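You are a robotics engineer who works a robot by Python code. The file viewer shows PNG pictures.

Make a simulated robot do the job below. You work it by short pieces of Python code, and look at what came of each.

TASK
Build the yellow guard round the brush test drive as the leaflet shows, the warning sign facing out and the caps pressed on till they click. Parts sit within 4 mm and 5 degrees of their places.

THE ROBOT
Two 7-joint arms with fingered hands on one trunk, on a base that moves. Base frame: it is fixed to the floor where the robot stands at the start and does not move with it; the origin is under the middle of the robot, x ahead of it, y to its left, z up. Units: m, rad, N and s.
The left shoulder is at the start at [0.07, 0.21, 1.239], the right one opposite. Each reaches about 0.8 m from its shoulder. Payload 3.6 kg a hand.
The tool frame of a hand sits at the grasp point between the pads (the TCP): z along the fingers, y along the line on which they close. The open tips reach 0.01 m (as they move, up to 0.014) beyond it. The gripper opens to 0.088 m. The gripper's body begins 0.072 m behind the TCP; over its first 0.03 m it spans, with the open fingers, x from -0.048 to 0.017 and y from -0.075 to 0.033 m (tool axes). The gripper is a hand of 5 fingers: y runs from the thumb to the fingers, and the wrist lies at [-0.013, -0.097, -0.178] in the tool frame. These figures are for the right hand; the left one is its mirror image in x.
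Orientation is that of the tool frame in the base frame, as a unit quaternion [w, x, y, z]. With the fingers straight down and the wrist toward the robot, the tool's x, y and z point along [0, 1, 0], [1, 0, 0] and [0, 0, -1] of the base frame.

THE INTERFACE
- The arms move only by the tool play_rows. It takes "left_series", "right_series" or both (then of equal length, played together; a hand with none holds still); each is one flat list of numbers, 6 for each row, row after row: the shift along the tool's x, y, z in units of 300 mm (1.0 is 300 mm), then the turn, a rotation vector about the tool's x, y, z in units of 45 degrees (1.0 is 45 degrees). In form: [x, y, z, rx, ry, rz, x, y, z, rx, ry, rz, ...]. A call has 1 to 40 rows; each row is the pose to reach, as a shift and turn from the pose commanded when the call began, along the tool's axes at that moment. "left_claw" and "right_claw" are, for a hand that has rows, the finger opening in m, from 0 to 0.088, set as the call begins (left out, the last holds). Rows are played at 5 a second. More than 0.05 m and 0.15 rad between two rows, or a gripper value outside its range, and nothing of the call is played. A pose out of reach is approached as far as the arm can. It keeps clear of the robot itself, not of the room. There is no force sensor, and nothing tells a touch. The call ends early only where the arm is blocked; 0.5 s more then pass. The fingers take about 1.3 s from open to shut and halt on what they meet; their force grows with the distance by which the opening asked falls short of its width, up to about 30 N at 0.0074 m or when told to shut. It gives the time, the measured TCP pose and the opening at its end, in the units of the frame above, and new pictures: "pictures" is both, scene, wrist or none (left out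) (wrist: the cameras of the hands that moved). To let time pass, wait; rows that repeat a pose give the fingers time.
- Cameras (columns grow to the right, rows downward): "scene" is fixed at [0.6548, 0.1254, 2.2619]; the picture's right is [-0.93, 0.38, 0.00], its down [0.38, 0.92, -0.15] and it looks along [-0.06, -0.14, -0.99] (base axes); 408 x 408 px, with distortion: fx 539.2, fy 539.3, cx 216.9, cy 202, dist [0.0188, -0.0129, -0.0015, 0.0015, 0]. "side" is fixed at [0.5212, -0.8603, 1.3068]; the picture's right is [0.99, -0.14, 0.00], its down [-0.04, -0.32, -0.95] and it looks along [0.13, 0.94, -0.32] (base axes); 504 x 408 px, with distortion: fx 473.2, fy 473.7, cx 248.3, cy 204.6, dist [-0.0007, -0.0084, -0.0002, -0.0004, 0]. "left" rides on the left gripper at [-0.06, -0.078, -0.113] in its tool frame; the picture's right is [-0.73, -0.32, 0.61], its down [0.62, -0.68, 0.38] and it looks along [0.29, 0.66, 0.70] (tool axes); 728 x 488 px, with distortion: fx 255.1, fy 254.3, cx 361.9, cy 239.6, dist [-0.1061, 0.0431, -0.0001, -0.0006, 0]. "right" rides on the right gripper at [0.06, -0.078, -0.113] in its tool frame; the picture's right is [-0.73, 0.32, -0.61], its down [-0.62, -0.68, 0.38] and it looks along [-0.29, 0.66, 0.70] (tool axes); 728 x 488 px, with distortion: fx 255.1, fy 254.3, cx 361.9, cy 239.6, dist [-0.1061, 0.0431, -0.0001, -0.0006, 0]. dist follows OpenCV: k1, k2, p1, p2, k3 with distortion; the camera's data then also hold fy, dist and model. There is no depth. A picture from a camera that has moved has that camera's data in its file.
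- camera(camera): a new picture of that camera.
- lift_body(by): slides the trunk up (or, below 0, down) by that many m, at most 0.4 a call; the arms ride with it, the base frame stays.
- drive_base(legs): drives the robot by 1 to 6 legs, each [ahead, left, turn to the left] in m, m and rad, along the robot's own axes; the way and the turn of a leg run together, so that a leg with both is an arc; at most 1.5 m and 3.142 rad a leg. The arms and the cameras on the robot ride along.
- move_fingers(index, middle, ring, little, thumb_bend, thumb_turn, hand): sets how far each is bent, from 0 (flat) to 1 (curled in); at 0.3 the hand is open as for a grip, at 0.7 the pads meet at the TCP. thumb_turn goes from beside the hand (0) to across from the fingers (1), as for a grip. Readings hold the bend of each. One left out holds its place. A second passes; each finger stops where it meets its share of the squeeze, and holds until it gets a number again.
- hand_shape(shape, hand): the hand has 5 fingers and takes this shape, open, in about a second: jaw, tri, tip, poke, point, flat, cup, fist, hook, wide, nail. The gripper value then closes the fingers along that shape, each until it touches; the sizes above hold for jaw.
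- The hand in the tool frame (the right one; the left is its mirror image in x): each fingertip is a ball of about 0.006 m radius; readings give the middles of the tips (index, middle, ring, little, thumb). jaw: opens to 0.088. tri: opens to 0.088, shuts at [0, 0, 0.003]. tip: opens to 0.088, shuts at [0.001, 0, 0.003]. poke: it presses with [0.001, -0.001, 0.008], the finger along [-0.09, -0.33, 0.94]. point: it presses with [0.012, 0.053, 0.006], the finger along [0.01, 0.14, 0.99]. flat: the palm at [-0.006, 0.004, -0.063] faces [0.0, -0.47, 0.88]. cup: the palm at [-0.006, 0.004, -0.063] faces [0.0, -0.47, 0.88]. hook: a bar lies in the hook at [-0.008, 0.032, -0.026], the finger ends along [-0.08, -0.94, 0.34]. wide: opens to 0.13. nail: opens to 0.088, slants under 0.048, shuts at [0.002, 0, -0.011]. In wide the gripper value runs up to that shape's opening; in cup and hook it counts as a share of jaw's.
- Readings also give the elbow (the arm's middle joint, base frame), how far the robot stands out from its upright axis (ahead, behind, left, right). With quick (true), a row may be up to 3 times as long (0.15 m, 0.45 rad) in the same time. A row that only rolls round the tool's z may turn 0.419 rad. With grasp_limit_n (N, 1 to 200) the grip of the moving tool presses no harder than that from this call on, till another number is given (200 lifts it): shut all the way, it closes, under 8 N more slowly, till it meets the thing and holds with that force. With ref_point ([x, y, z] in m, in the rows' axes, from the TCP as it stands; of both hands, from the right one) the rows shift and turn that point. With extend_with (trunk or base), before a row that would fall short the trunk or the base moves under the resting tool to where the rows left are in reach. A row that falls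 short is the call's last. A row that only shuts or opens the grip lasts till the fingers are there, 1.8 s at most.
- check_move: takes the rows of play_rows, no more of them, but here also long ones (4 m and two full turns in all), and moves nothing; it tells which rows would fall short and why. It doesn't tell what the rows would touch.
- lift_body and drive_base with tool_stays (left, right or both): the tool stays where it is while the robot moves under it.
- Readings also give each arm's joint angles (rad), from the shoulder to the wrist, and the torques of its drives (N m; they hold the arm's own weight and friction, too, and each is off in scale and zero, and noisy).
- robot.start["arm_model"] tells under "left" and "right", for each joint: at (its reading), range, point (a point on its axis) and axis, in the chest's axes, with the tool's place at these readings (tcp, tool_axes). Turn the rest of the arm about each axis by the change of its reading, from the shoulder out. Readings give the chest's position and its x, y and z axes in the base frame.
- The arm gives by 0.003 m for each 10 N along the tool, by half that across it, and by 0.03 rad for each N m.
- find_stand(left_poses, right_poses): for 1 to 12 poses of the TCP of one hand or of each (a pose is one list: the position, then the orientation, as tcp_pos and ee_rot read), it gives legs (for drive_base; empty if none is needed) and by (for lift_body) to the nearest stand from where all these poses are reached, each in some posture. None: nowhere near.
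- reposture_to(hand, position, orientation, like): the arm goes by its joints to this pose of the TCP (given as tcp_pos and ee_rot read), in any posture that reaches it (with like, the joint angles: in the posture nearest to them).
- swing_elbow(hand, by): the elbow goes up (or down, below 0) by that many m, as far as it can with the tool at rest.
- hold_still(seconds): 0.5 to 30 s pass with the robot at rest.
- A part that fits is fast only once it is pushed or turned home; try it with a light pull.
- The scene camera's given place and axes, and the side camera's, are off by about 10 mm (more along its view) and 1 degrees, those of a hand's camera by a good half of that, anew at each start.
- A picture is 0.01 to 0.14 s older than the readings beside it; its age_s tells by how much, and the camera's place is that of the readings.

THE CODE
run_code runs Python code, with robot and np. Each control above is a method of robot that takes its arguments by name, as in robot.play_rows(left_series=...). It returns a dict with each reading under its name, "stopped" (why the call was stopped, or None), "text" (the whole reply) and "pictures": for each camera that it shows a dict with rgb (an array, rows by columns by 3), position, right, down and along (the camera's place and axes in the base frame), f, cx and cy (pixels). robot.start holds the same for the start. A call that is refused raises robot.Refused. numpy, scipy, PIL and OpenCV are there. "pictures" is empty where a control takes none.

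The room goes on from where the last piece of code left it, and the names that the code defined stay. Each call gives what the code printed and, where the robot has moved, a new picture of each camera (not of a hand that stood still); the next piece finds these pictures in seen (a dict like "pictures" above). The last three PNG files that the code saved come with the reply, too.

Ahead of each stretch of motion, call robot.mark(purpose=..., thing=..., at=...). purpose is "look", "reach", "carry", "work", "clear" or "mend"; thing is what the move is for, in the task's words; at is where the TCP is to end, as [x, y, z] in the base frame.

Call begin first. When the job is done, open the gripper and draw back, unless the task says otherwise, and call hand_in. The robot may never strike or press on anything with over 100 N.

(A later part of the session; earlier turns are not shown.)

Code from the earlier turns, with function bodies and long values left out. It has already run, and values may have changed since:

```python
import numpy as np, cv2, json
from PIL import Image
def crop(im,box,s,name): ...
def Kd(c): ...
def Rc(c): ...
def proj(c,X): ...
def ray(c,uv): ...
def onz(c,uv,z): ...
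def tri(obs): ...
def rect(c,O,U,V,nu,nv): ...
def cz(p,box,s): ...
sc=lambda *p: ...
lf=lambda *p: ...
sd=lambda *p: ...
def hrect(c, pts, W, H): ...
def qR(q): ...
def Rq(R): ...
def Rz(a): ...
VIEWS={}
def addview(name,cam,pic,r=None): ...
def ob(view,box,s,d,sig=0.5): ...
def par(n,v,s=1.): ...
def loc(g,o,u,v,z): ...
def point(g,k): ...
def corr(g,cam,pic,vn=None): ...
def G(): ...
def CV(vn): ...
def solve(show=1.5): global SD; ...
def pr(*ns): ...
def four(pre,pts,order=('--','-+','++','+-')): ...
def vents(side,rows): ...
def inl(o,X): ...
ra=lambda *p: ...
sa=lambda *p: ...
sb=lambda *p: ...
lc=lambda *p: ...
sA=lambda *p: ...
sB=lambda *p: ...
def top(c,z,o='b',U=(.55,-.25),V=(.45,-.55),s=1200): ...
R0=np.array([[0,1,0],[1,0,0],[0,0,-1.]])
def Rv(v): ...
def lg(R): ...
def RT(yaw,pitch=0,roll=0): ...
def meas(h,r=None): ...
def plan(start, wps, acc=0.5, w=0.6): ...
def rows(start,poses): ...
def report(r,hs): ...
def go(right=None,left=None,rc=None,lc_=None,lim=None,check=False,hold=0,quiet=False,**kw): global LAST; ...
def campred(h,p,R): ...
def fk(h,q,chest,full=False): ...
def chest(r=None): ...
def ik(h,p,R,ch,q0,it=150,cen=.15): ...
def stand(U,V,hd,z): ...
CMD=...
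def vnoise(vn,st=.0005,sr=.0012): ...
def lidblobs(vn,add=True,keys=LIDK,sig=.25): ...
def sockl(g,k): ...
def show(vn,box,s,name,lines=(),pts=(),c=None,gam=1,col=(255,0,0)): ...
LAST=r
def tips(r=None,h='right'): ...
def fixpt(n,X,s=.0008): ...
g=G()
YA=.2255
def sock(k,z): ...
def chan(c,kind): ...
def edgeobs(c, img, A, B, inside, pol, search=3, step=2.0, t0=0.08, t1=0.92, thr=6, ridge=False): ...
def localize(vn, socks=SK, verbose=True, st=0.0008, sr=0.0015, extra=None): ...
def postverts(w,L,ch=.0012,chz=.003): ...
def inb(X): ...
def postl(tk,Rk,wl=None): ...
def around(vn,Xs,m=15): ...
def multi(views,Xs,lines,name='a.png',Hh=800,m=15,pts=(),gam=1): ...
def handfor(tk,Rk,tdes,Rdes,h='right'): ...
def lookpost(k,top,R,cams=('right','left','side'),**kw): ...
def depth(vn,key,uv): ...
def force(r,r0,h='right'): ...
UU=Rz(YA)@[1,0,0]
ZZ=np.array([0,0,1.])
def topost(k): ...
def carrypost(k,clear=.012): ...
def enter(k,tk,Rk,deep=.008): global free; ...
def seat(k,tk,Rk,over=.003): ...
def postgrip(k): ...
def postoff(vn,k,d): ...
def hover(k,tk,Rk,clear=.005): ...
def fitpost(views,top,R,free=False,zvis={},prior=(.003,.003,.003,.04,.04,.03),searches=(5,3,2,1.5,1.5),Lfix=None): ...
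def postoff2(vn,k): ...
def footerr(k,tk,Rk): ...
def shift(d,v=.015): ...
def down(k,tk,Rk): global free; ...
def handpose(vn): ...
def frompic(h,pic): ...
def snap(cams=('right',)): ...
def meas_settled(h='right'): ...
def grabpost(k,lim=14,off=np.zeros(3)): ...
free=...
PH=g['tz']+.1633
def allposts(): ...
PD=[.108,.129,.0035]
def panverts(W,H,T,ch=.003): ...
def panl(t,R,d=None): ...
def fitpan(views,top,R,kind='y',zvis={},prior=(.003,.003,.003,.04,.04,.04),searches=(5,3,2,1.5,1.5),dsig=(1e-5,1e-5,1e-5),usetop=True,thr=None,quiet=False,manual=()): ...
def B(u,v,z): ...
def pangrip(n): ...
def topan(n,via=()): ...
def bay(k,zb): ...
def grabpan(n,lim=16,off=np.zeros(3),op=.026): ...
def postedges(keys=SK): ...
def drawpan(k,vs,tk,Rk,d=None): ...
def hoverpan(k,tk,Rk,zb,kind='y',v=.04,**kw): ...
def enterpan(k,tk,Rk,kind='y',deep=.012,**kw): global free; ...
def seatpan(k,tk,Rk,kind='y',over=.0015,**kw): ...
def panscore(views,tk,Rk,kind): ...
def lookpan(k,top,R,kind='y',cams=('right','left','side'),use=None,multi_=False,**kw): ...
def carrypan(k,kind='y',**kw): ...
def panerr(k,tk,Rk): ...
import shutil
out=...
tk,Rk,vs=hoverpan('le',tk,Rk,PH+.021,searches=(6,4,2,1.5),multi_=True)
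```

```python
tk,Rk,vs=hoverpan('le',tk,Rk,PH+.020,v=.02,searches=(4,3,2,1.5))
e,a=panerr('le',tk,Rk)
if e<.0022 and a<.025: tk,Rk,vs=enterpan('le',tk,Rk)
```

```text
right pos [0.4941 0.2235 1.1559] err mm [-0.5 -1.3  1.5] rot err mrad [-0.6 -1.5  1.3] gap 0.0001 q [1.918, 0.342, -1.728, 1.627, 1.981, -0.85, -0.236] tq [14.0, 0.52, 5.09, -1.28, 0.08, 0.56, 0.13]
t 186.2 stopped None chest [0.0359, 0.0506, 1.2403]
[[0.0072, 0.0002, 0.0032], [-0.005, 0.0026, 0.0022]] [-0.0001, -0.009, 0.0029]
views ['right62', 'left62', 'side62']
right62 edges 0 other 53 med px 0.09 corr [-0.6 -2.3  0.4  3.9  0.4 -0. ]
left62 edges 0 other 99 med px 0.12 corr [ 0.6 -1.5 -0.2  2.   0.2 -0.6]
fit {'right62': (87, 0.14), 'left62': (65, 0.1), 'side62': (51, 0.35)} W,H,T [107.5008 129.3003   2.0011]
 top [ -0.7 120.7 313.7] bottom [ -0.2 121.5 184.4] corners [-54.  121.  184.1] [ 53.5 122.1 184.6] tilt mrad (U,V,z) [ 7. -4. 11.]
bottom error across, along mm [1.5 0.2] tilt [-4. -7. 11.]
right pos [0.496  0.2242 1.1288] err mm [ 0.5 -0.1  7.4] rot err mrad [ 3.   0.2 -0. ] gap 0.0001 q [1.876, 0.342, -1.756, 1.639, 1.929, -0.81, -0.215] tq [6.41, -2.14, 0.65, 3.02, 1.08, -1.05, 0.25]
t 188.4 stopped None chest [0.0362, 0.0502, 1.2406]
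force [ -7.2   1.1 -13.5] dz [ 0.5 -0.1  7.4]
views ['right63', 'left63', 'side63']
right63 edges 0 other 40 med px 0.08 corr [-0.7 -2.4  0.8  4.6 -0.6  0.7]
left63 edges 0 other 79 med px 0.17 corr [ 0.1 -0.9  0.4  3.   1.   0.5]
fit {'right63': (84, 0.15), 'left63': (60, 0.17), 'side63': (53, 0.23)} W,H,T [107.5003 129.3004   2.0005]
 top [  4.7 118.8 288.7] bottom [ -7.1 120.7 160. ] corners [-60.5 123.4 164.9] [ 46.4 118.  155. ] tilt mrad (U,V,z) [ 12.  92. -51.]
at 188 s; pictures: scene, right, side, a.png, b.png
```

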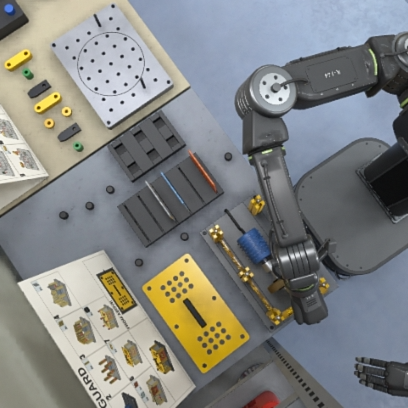

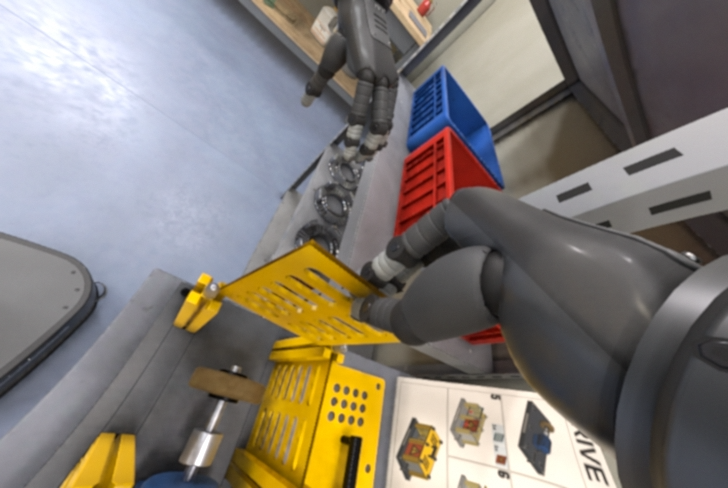

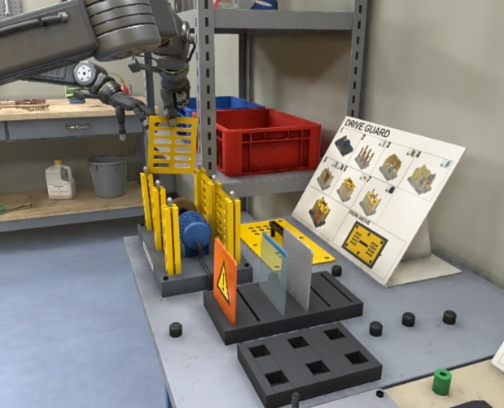

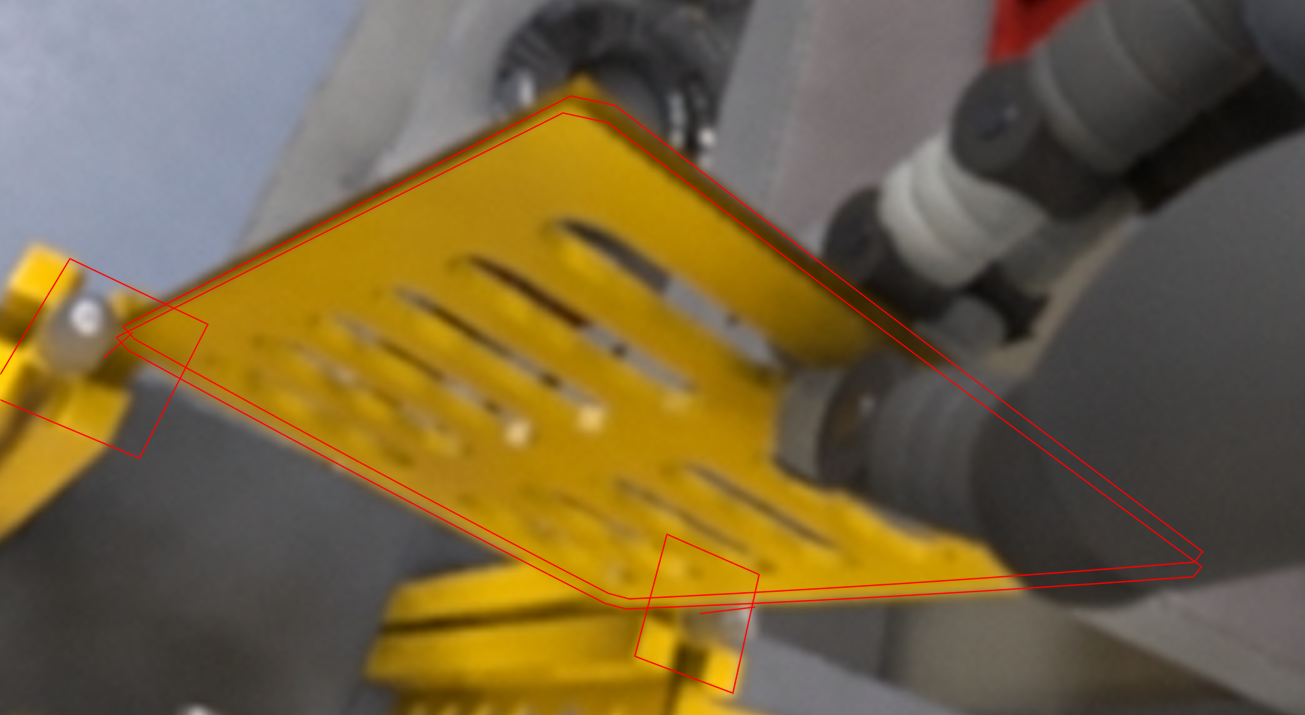

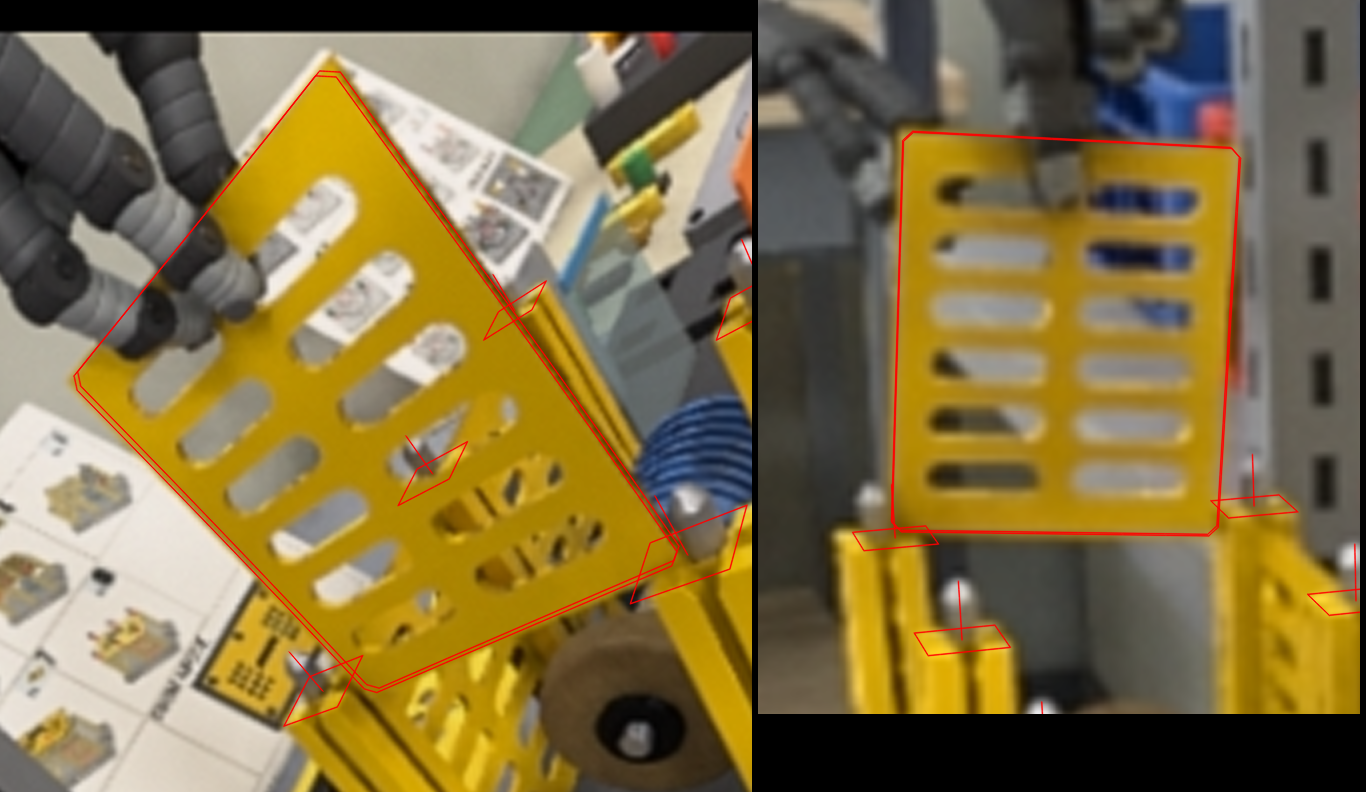

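```python
p,R=CMD['right']; pm,Rm=meas_settled()
top,Rp=bay('le',PH+.020); D=Rp@Rk.T; pn=top+D@(pm-tk); Rn=D@R
robot.mark(purpose='mend',thing='mesh panel',at=pn.tolist())
r=go(right=[(p+ZZ*.014+UU*.002,R,.025,.003),(pn,Rn,.025)]); print(force(r,free),r['right_fingertips'])
tk,Rk,vs=lookpan('le',top,Rp,'y',searches=(8,6,4,2,1.5),multi_=True); e,a=panerr('le',tk,Rk)
a=show('right62',(195,268,255,328),12,None); b=show('right63',(185,262,245,322),12,None); Image.fromarray(np.hstack([a,b])).save('c.png')
```

```text
right pos [0.4922 0.2208 1.1528] err mm [-0.1 -0.8  1.3] rot err mrad [-3.1  3.7  2. ] gap 0.0001 q [1.943, 0.358, -1.749, 1.689, 1.915, -0.815, -0.237] tq [12.97, -0.06, 5.4, -1.43, 0.19, 0.45, 0.09]
t 190.5 stopped None chest [0.0359, 0.0506, 1.2407]
[-0.3  0.4 -0.7] [[0.0059, 0.0007, 0.0028], [-0.0064, 0.0022, 0.0025], [-0.0208, -0.0043, -0.0547], [-0.0317, -0.0046, -0.0597], [0.002, -0.0092, 0.003]]
views ['right64', 'left64', 'side64']
right64 edges 0 other 54 med px 0.09 corr [-0.6 -2.3 -0.4  3.6 -0.1 -0. ]
left64 edges 0 other 96 med px 0.11 corr [ 0.7 -1.4 -0.3  1.7 -0.  -0.7]
scores [4973, 4447, 4724, 4990, 4990, 4951, 4990, 4990, 4968]
fit {'right64': (97, 0.1), 'left64': (65, 0.21), 'side64': (57, 0.2)} W,H,T [107.5022 129.3007   2.0026]
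 top [ -4.2 117.4 313.1] bottom [ -2.5 115.7 183.8] corners [-55.8 122.4 183. ] [ 50.9 109.  184.6] tilt mrad (U,V,z) [ -12.  -14. -125.]
bottom error across, along mm [-4.3  2.5] tilt [ -14.   12. -125.]
at 191 s; pictures: scene, right, side, a.png, b.png, c.png
```

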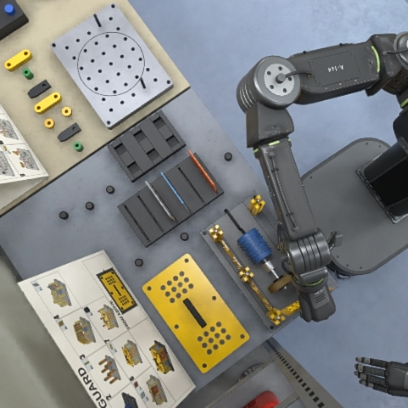

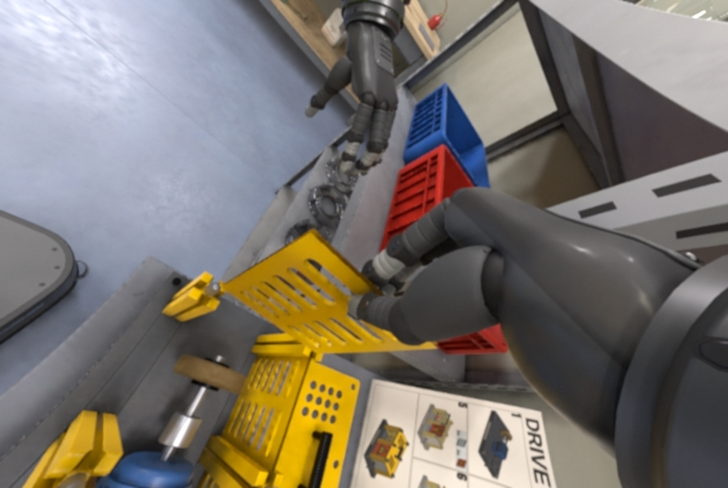

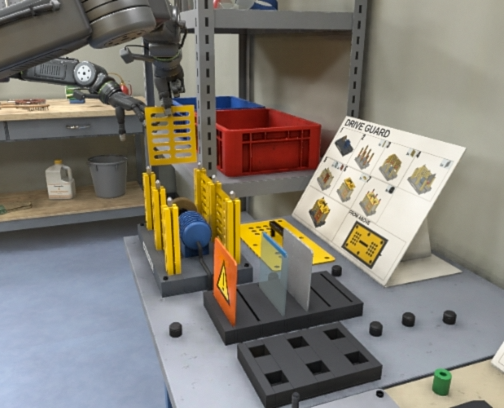

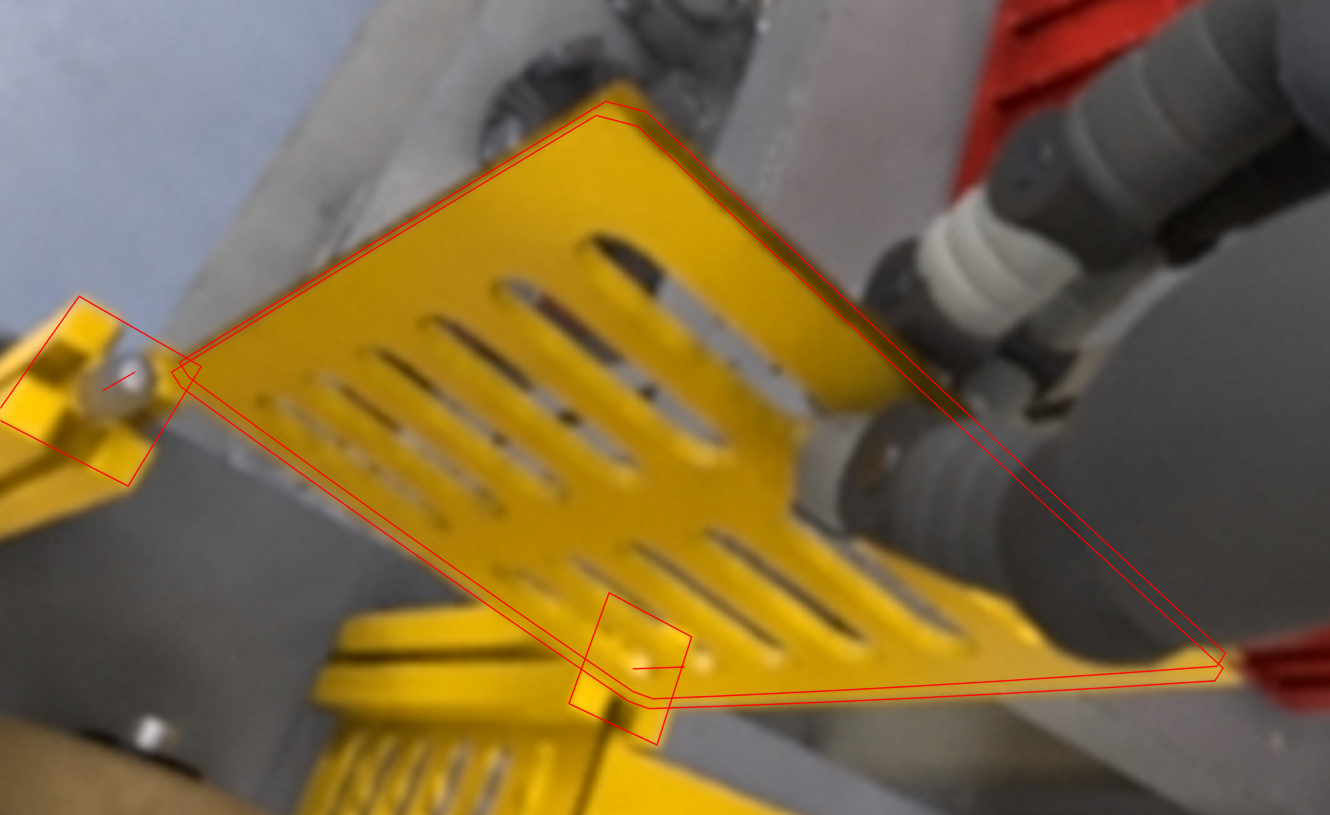

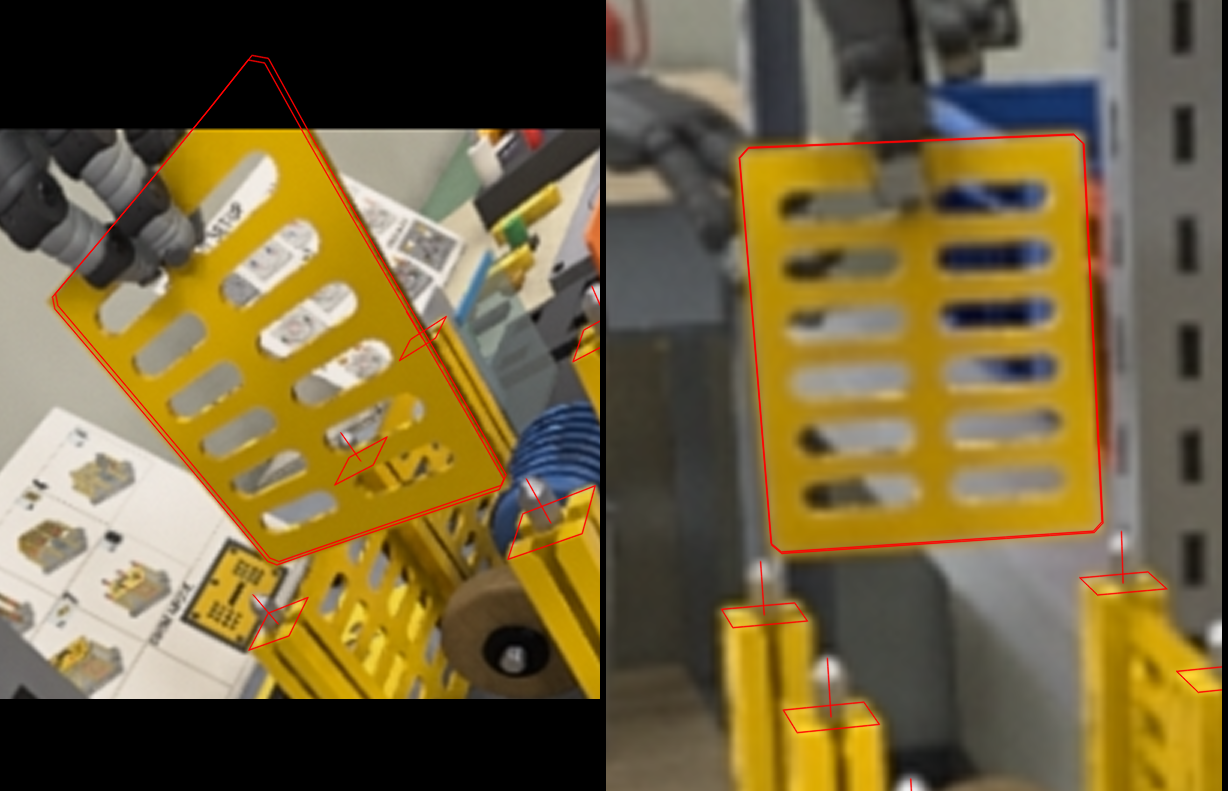

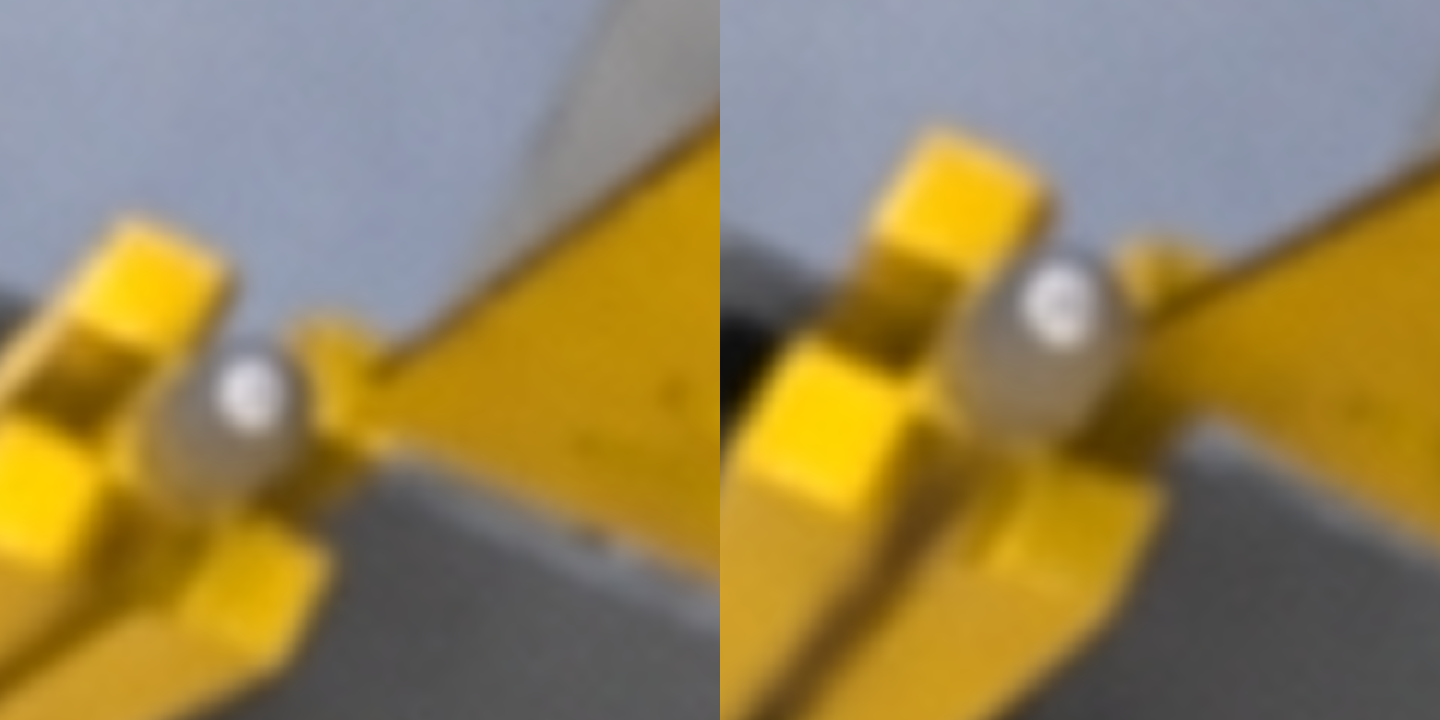

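```python
def inhand(vn,t_,R_):
    p,R=handpose(vn); return np.round(R.T@(t_-p)*1e3,1),np.round(lg(R0@R.T@R_)*1e3)
def pp(u,v,z,tl,a=np.pi/2): return B(u/1e3,v/1e3,z/1e3),Rv(Rz(YA)@np.array(tl)/1e3)@Rz(YA+a)
for n,a in {60:(1.3,117.7,316.8,[74,32,274]),61:(.2,121,312.6,[-12,27,28]),62:(-.7,120.7,313.7,[7,-4,11]),63:(4.7,118.8,288.7,[12,92,-51]),64:(-4.2,117.4,313.1,[-12,-14,-125])}.items(): print(n,*inhand(f'right{n}',*pp(*a)))
for n,a in {46:(58.8,57.8,317.6,[-22,117,-133],0),47:(60.2,60.2,314,[2,13,15],0),48:(61.1,58.6,280.8,[-2,8,22],0),53:(59.7,-57.5,316.3,[12,-85,-35],0),54:(59.6,-61.7,313.3,[-4,-8,-1],0),55:(60.9,-60.3,280,[5,6,9],0)}.items(): print(n,*inhand(f'right{n}',*pp(*a)))
a=VIEWS['right64']['pic']['rgb']; b=seen['right']['rgb']
Image.fromarray(np.hstack([cv2.resize(x[210:370,200:450],None,fx=3,fy=3,interpolation=cv2.INTER_CUBIC) for x in(a,b)])).save('a.png')
```

```text
60 [ -4.4  -6.7 -11.7] [ 30.   8. 144.]
61 [-4.6 -3.7 -9.9] [ 55.  22. 168.]
62 [ -3.8  -3.9 -10.2] [ 56.  13. 181.]
63 [ -6.9  -3.9 -12.2] [151.  15. 128.]
64 [ -4.9  -4.2 -11.5] [127.  29.   4.]
46 [ -4.2  -2.3 -10.9] [ -19.  115. -132.]
47 [ -3.9  -2.4 -11.2] [ -17.  129. -119.]
48 [ -5.   -2.  -10.4] [-20. 135. -97.]
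53 [ -1.   -2.7 -10.3] [ -12.   45. -151.]
54 [ -0.7  -3.  -10.4] [ -21.   35. -152.]
55 [-2.5 -2.1 -9.9] [ -14.   41. -143.]
at 191 s; pictures: a.png
```

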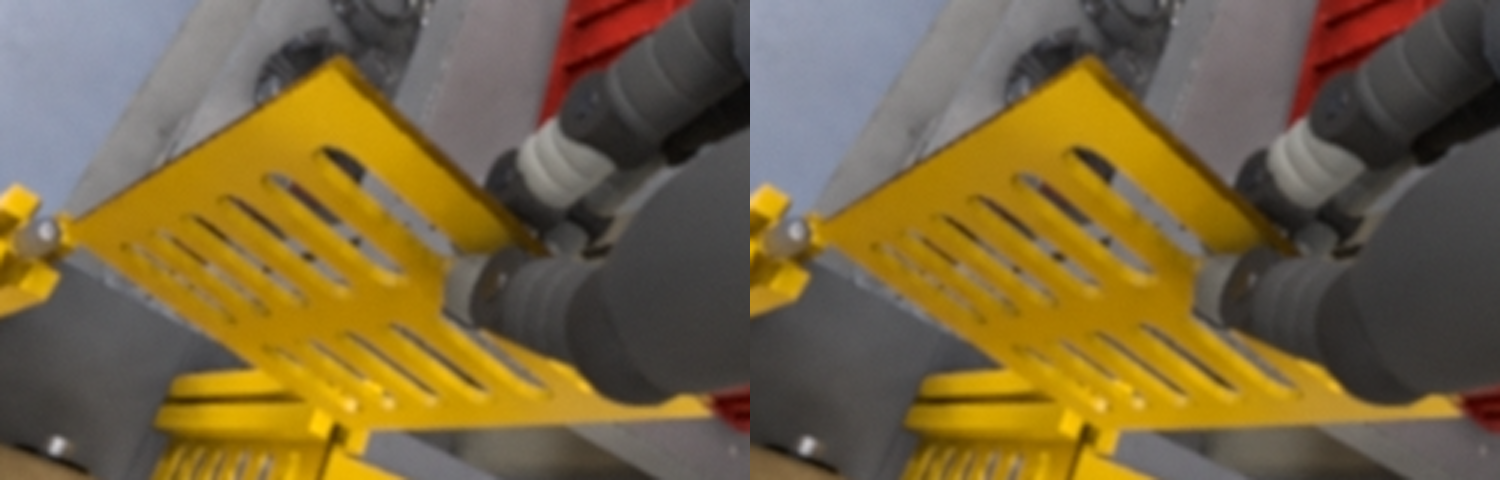

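```python
def nearpan(k,tk,Rk,kind='y',clear=.004,**kw):
    z0=(tk+Rk@[0,0,-PD[1]])[2]; top,Rp=bay(k,min(z0,PH+.0195)); pn,Rn=handfor(tk,Rk,top,Rp); dz=top[2]-PD[1]-(PH+clear)
    r=go(right=[(pn,Rn,.025),(pn-ZZ*dz,Rn,.02)])
    out=lookpan(k,*bay(k,PH+clear),kind,**kw); panerr(k,*out[:2])
    t_,R_,vs=out; cs=[t_+R_@[0,s*PD[0]/2,-PD[1]] for s in(1,-1)]
    ims=[show(v,around(v,[c_],22),9,None) for v in vs[:2] for c_ in cs]; Image.fromarray(np.hstack([i[:390,:390] for i in ims])).save('c.png')
    return out
robot.mark(purpose='carry',thing='mesh panel',at=bay('le',g['bz'])[0].tolist())
tk,Rk,vs=nearpan('le',tk,Rk,searches=(5,3,2,1.5))
```

```text
right pos [0.4932 0.2243 1.1361] err mm [-1.7 -0.9  1. ] rot err mrad [-3.3 -0.4  0.6] gap 0.0001 q [1.841, 0.349, -1.695, 1.627, 1.969, -0.857, -0.443] tq [13.41, 0.38, 5.18, -0.73, 0.15, 0.54, 0.15]
t 192.1 stopped None chest [0.036, 0.0507, 1.2407]
views ['right65', 'left65', 'side65']
right65 edges 0 other 48 med px 0.10 corr [ 0.  -3.3 -0.3  3.   1.  -0.2]
left65 edges 0 other 96 med px 0.10 corr [ 0.6 -1.5 -0.1  1.9  0.2 -0.7]
fit {'right65': (101, 0.16), 'left65': (69, 0.12), 'side65': (54, 0.19)} W,H,T [107.5014 129.3007   2.0018]
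 top [  0.1 121.  296.1] bottom [  1.1 120.8 166.8] corners [-52.7 121.1 166.4] [ 54.8 120.4 167.3] tilt mrad (U,V,z) [-2. -8. -6.]
bottom error across, along mm [ 0.8 -1.1] tilt [-8.  2. -6.]
at 192 s; pictures: scene, right, side, a.png, b.png, c.png
```

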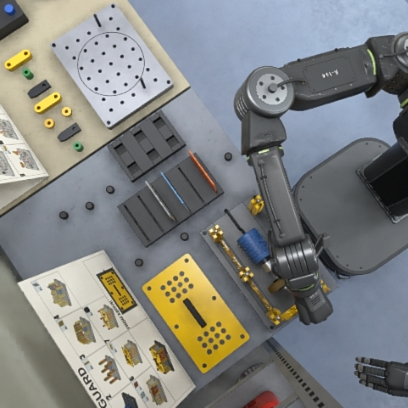

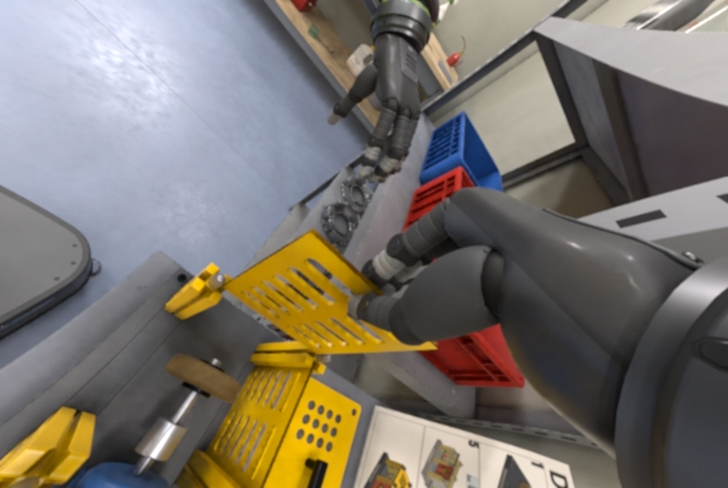

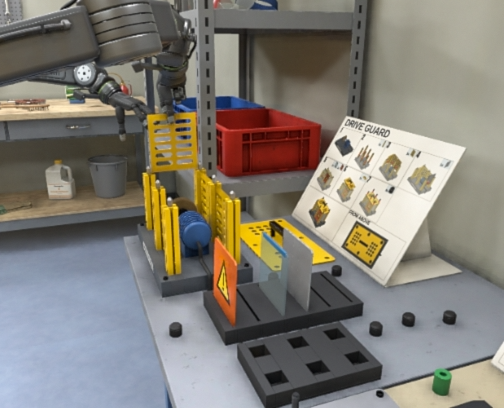

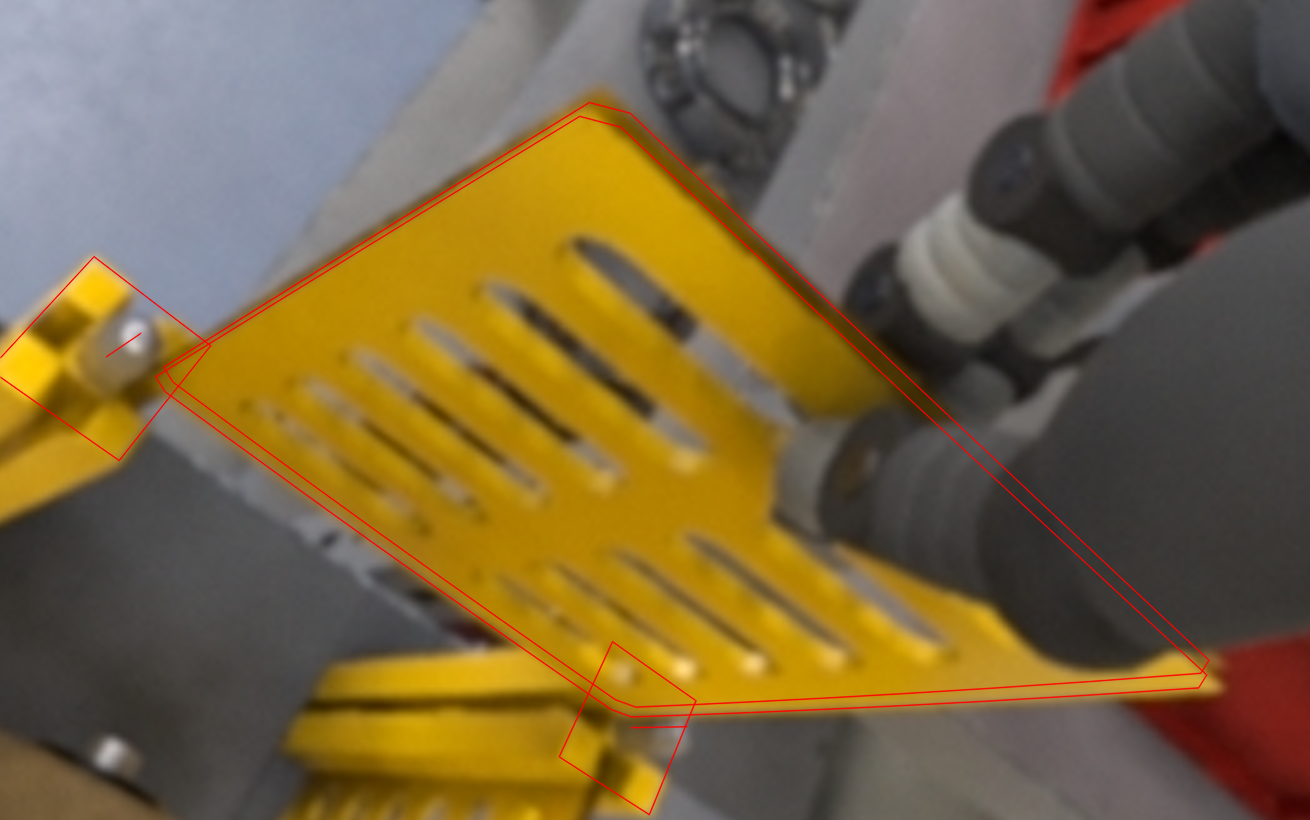

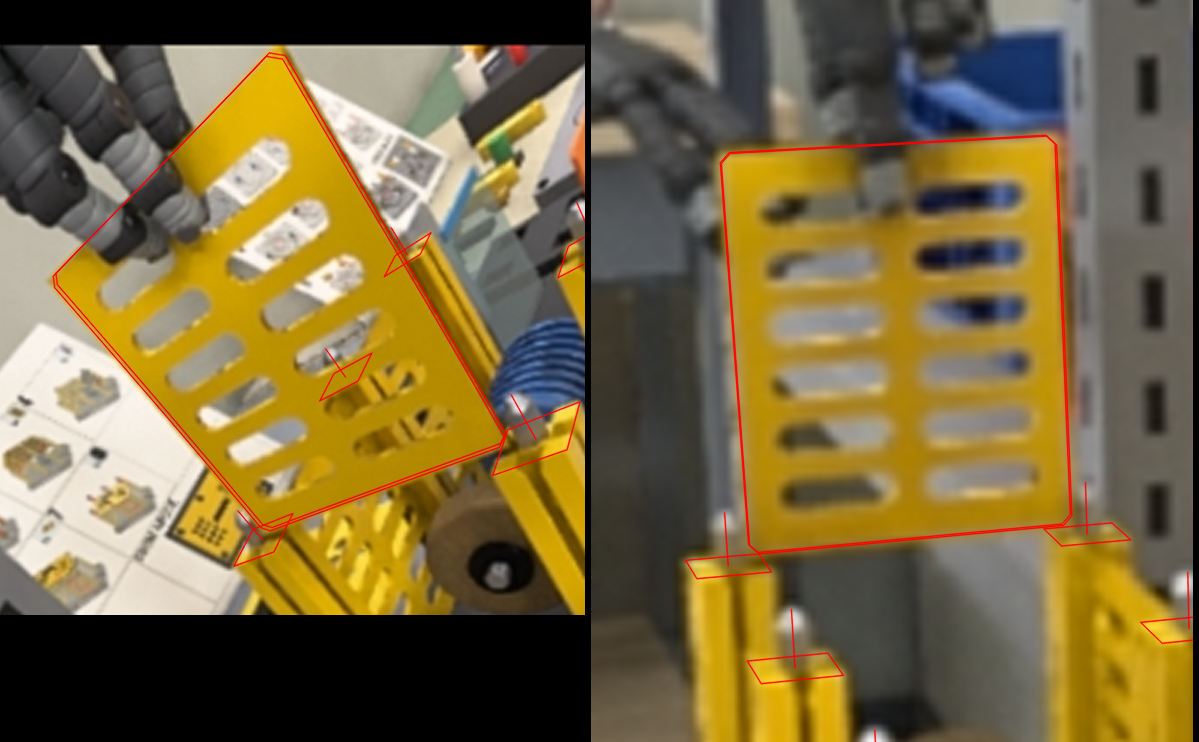

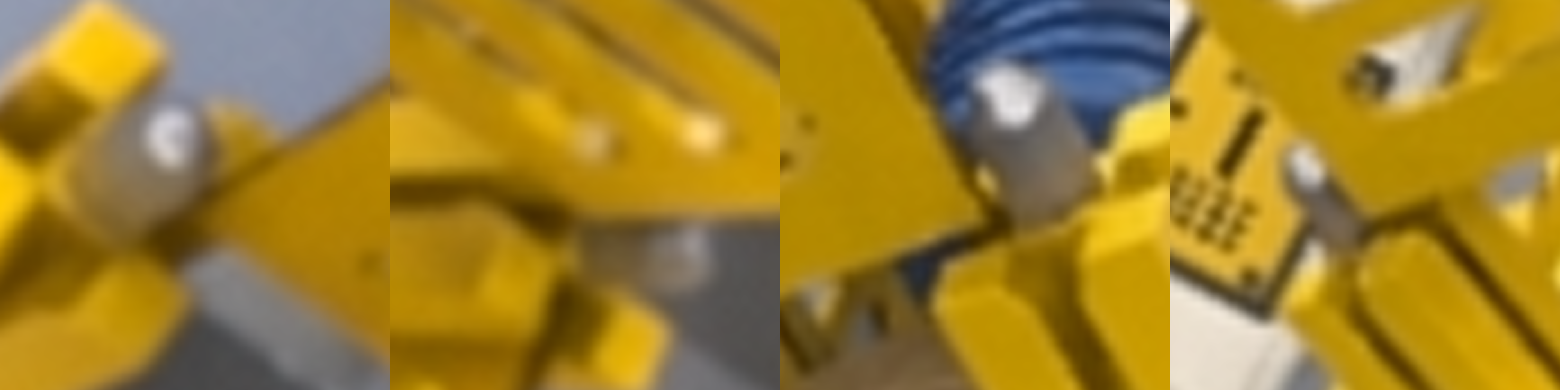

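```python
def inpan(k,tk,Rk,kind='y',deep=.007,gain=.8,**kw):
    global free
    free=LAST; b=tk+Rk@[0,0,-PD[1]]; e=b-bay(k,0)[0]; e[2]=0; p,R=CMD['right']; dz=b[2]-(PH-deep)
    r=go(right=[(p-gain*e-ZZ*.0008,R,.008),(p-gain*e-ZZ*dz,R,.012)]); print('force',force(r,free))
    out=lookpan(k,*bay(k,PH-deep),kind,**kw); panerr(k,*out[:2]); return out
tk,Rk,vs=inpan('le',tk,Rk,searches=(4,3,2,1.5))
```

```text
right pos [0.4948 0.2239 1.1243] err mm [ 0.6 -0.6 -0.3] rot err mrad [-3.2 -0.3 -1.4] gap 0.0001 q [1.831, 0.351, -1.719, 1.639, 1.953, -0.826, -0.44] tq [13.33, -0.09, 5.27, -0.74, 0.13, 0.54, 0.14]
t 193.7 stopped None chest [0.0366, 0.0511, 1.2438]
force [ 0.   0.4 -0.3]
views ['right66', 'left66', 'side66']
right66 edges 0 other 47 med px 0.09 corr [-0.8 -2.8 -0.4  3.3 -0.2  0.2]
left66 edges 0 other 91 med px 0.10 corr [ 0.6 -1.5 -0.2  1.8  0.1 -0.5]
fit {'right66': (81, 0.09), 'left66': (64, 0.11), 'side66': (52, 0.21)} W,H,T [107.5006 129.3004   2.0005]
 top [  0.  120.7 284.7] bottom [  0.5 119.9 155.4] corners [-53.2 119.4 155.2] [ 54.3 120.4 155.6] tilt mrad (U,V,z) [-7. -4.  9.]
bottom error across, along mm [-0.1 -0.5] tilt [-4.  7.  9.]
at 194 s; pictures: scene, right, side, a.png, b.png
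```

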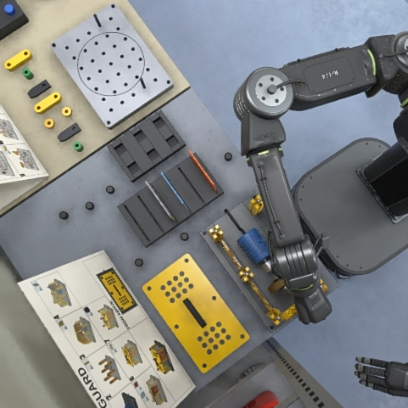

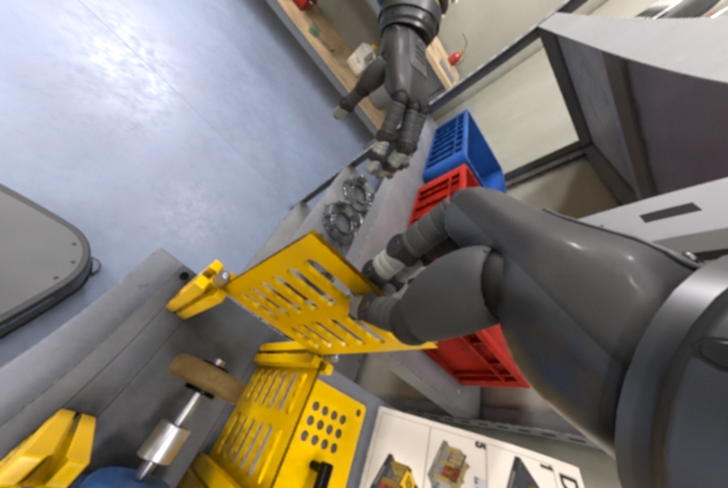

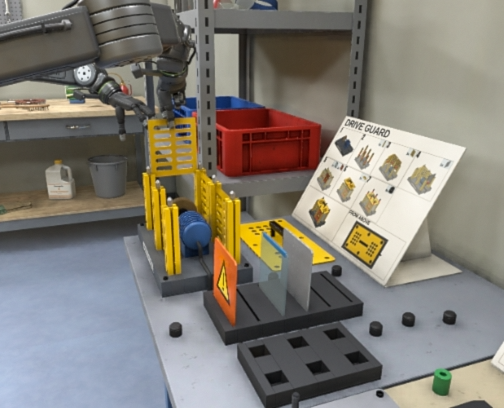

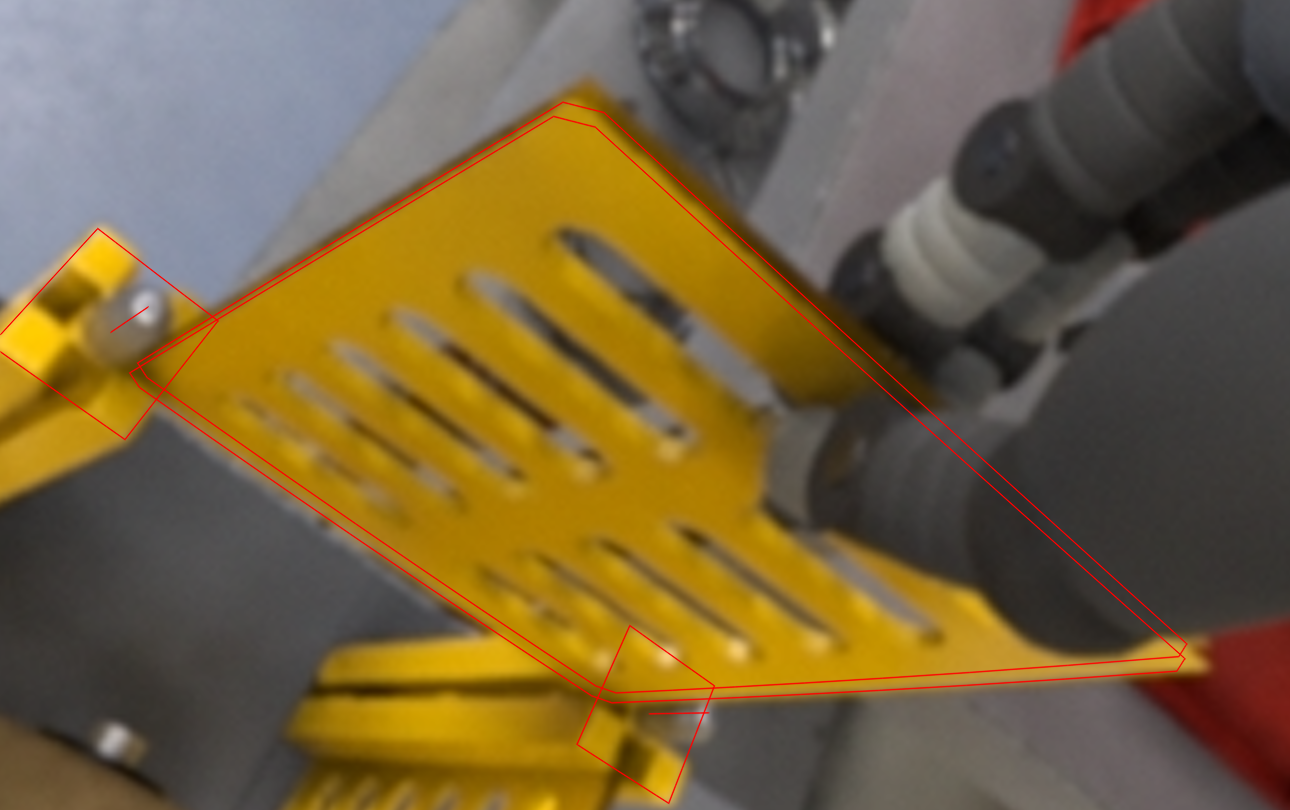

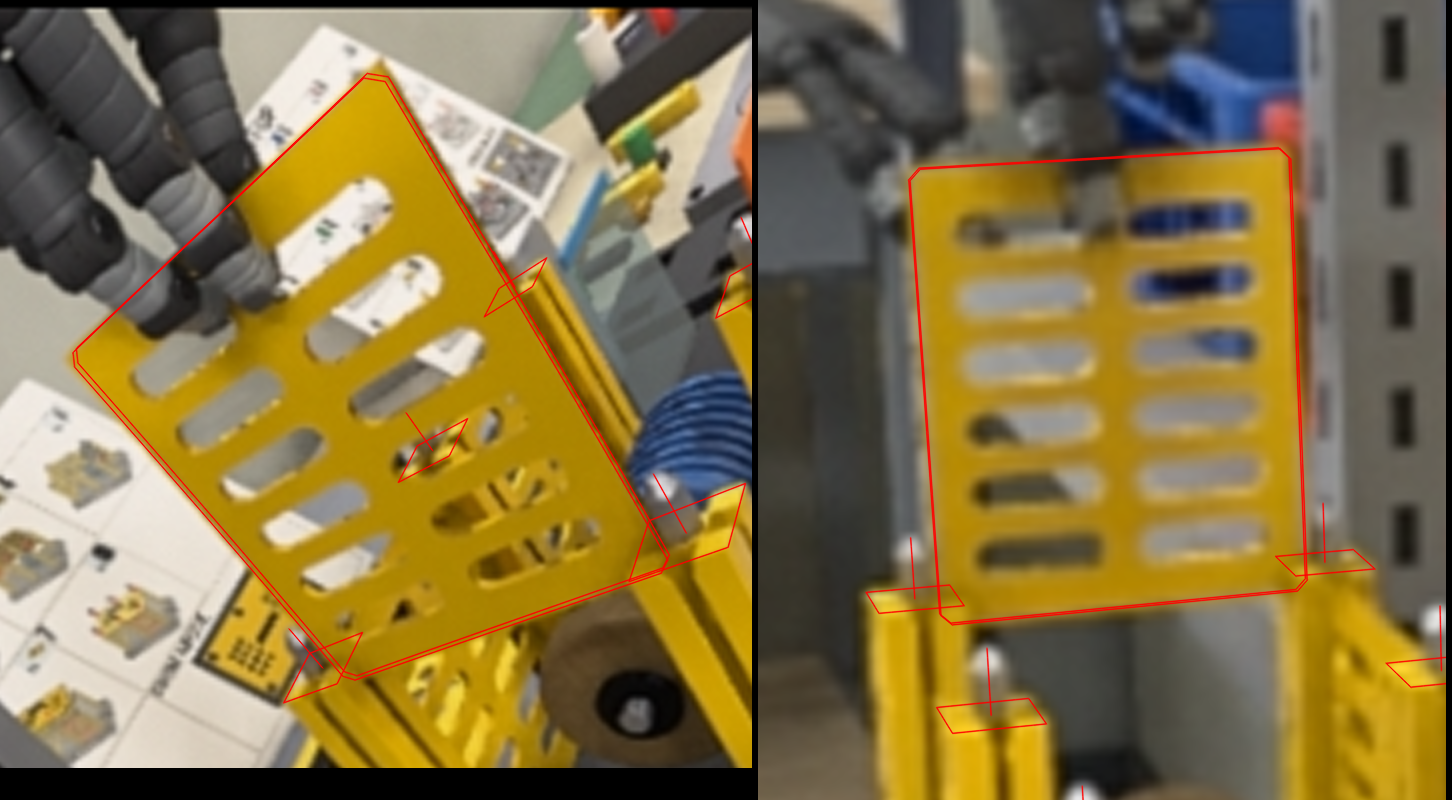

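```python
out=seatpan('le',tk,Rk,prior=(.001,.001,.003,.005,.005,.01))
```

```text
right pos [0.4935 0.2229 1.0001] err mm [-0.8 -1.1  0.9] rot err mrad [-1.3 -0.2  0.7] gap 0.0001 q [1.635, 0.325, -1.868, 1.634, 1.766, -0.616, -0.442] tq [12.58, -0.1, 4.44, 0.17, 0.1, 0.31, 0.14]
t 196.9 stopped None chest [0.0376, 0.0506, 1.244]
force [-1.1  0.2 -1.8] dz [-0.8 -1.1  0.9]
views ['right67']
right67 edges 0 other 10 med px 0.27 corr [-0.3 -1.   1.4  3.  -0.7  0.2]
right pos [0.4932 0.2243 0.9986] err mm [-1.1  0.3 -0.6] rot err mrad [-1.6  1.8  2.7] gap 0.0396 q [1.634, 0.325, -1.868, 1.634, 1.766, -0.616, -0.443] tq [13.83, -0.16, 5.0, -0.14, 0.16, 0.45, 0.12]
t 198.7 stopped None chest [0.0376, 0.0506, 1.244]
views ['right68', 'left68', 'side68']
right68 edges 0 other 24 med px 0.12 corr [-0.1 -2.1  1.   2.4  0.4 -0.4]
left68 edges 0 other 81 med px 0.09 corr [ 0.5 -1.3 -0.3  1.9  0.2 -0.7]
fit {'right68': (49, 0.12), 'left68': (28, 0.19), 'side68': (8, 0.37)} W,H,T [107.5    129.3008   2.0008]
 top [  0.  119.1 160. ] bottom [ -0.2 119.5  30.7] corners [-54.  118.5  30.8] [ 53.5 120.4  30.6] tilt mrad (U,V,z) [ 3.  2. 17.]
code13:41: RuntimeWarning: invalid value encountered in cast
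  cv2.polylines(im,[np.round(f(X)*16).astype(np.int32)],False,col,1,cv2.LINE_AA,4)
at 199 s; pictures: scene, right, side, c.png, a.png, b.png
```

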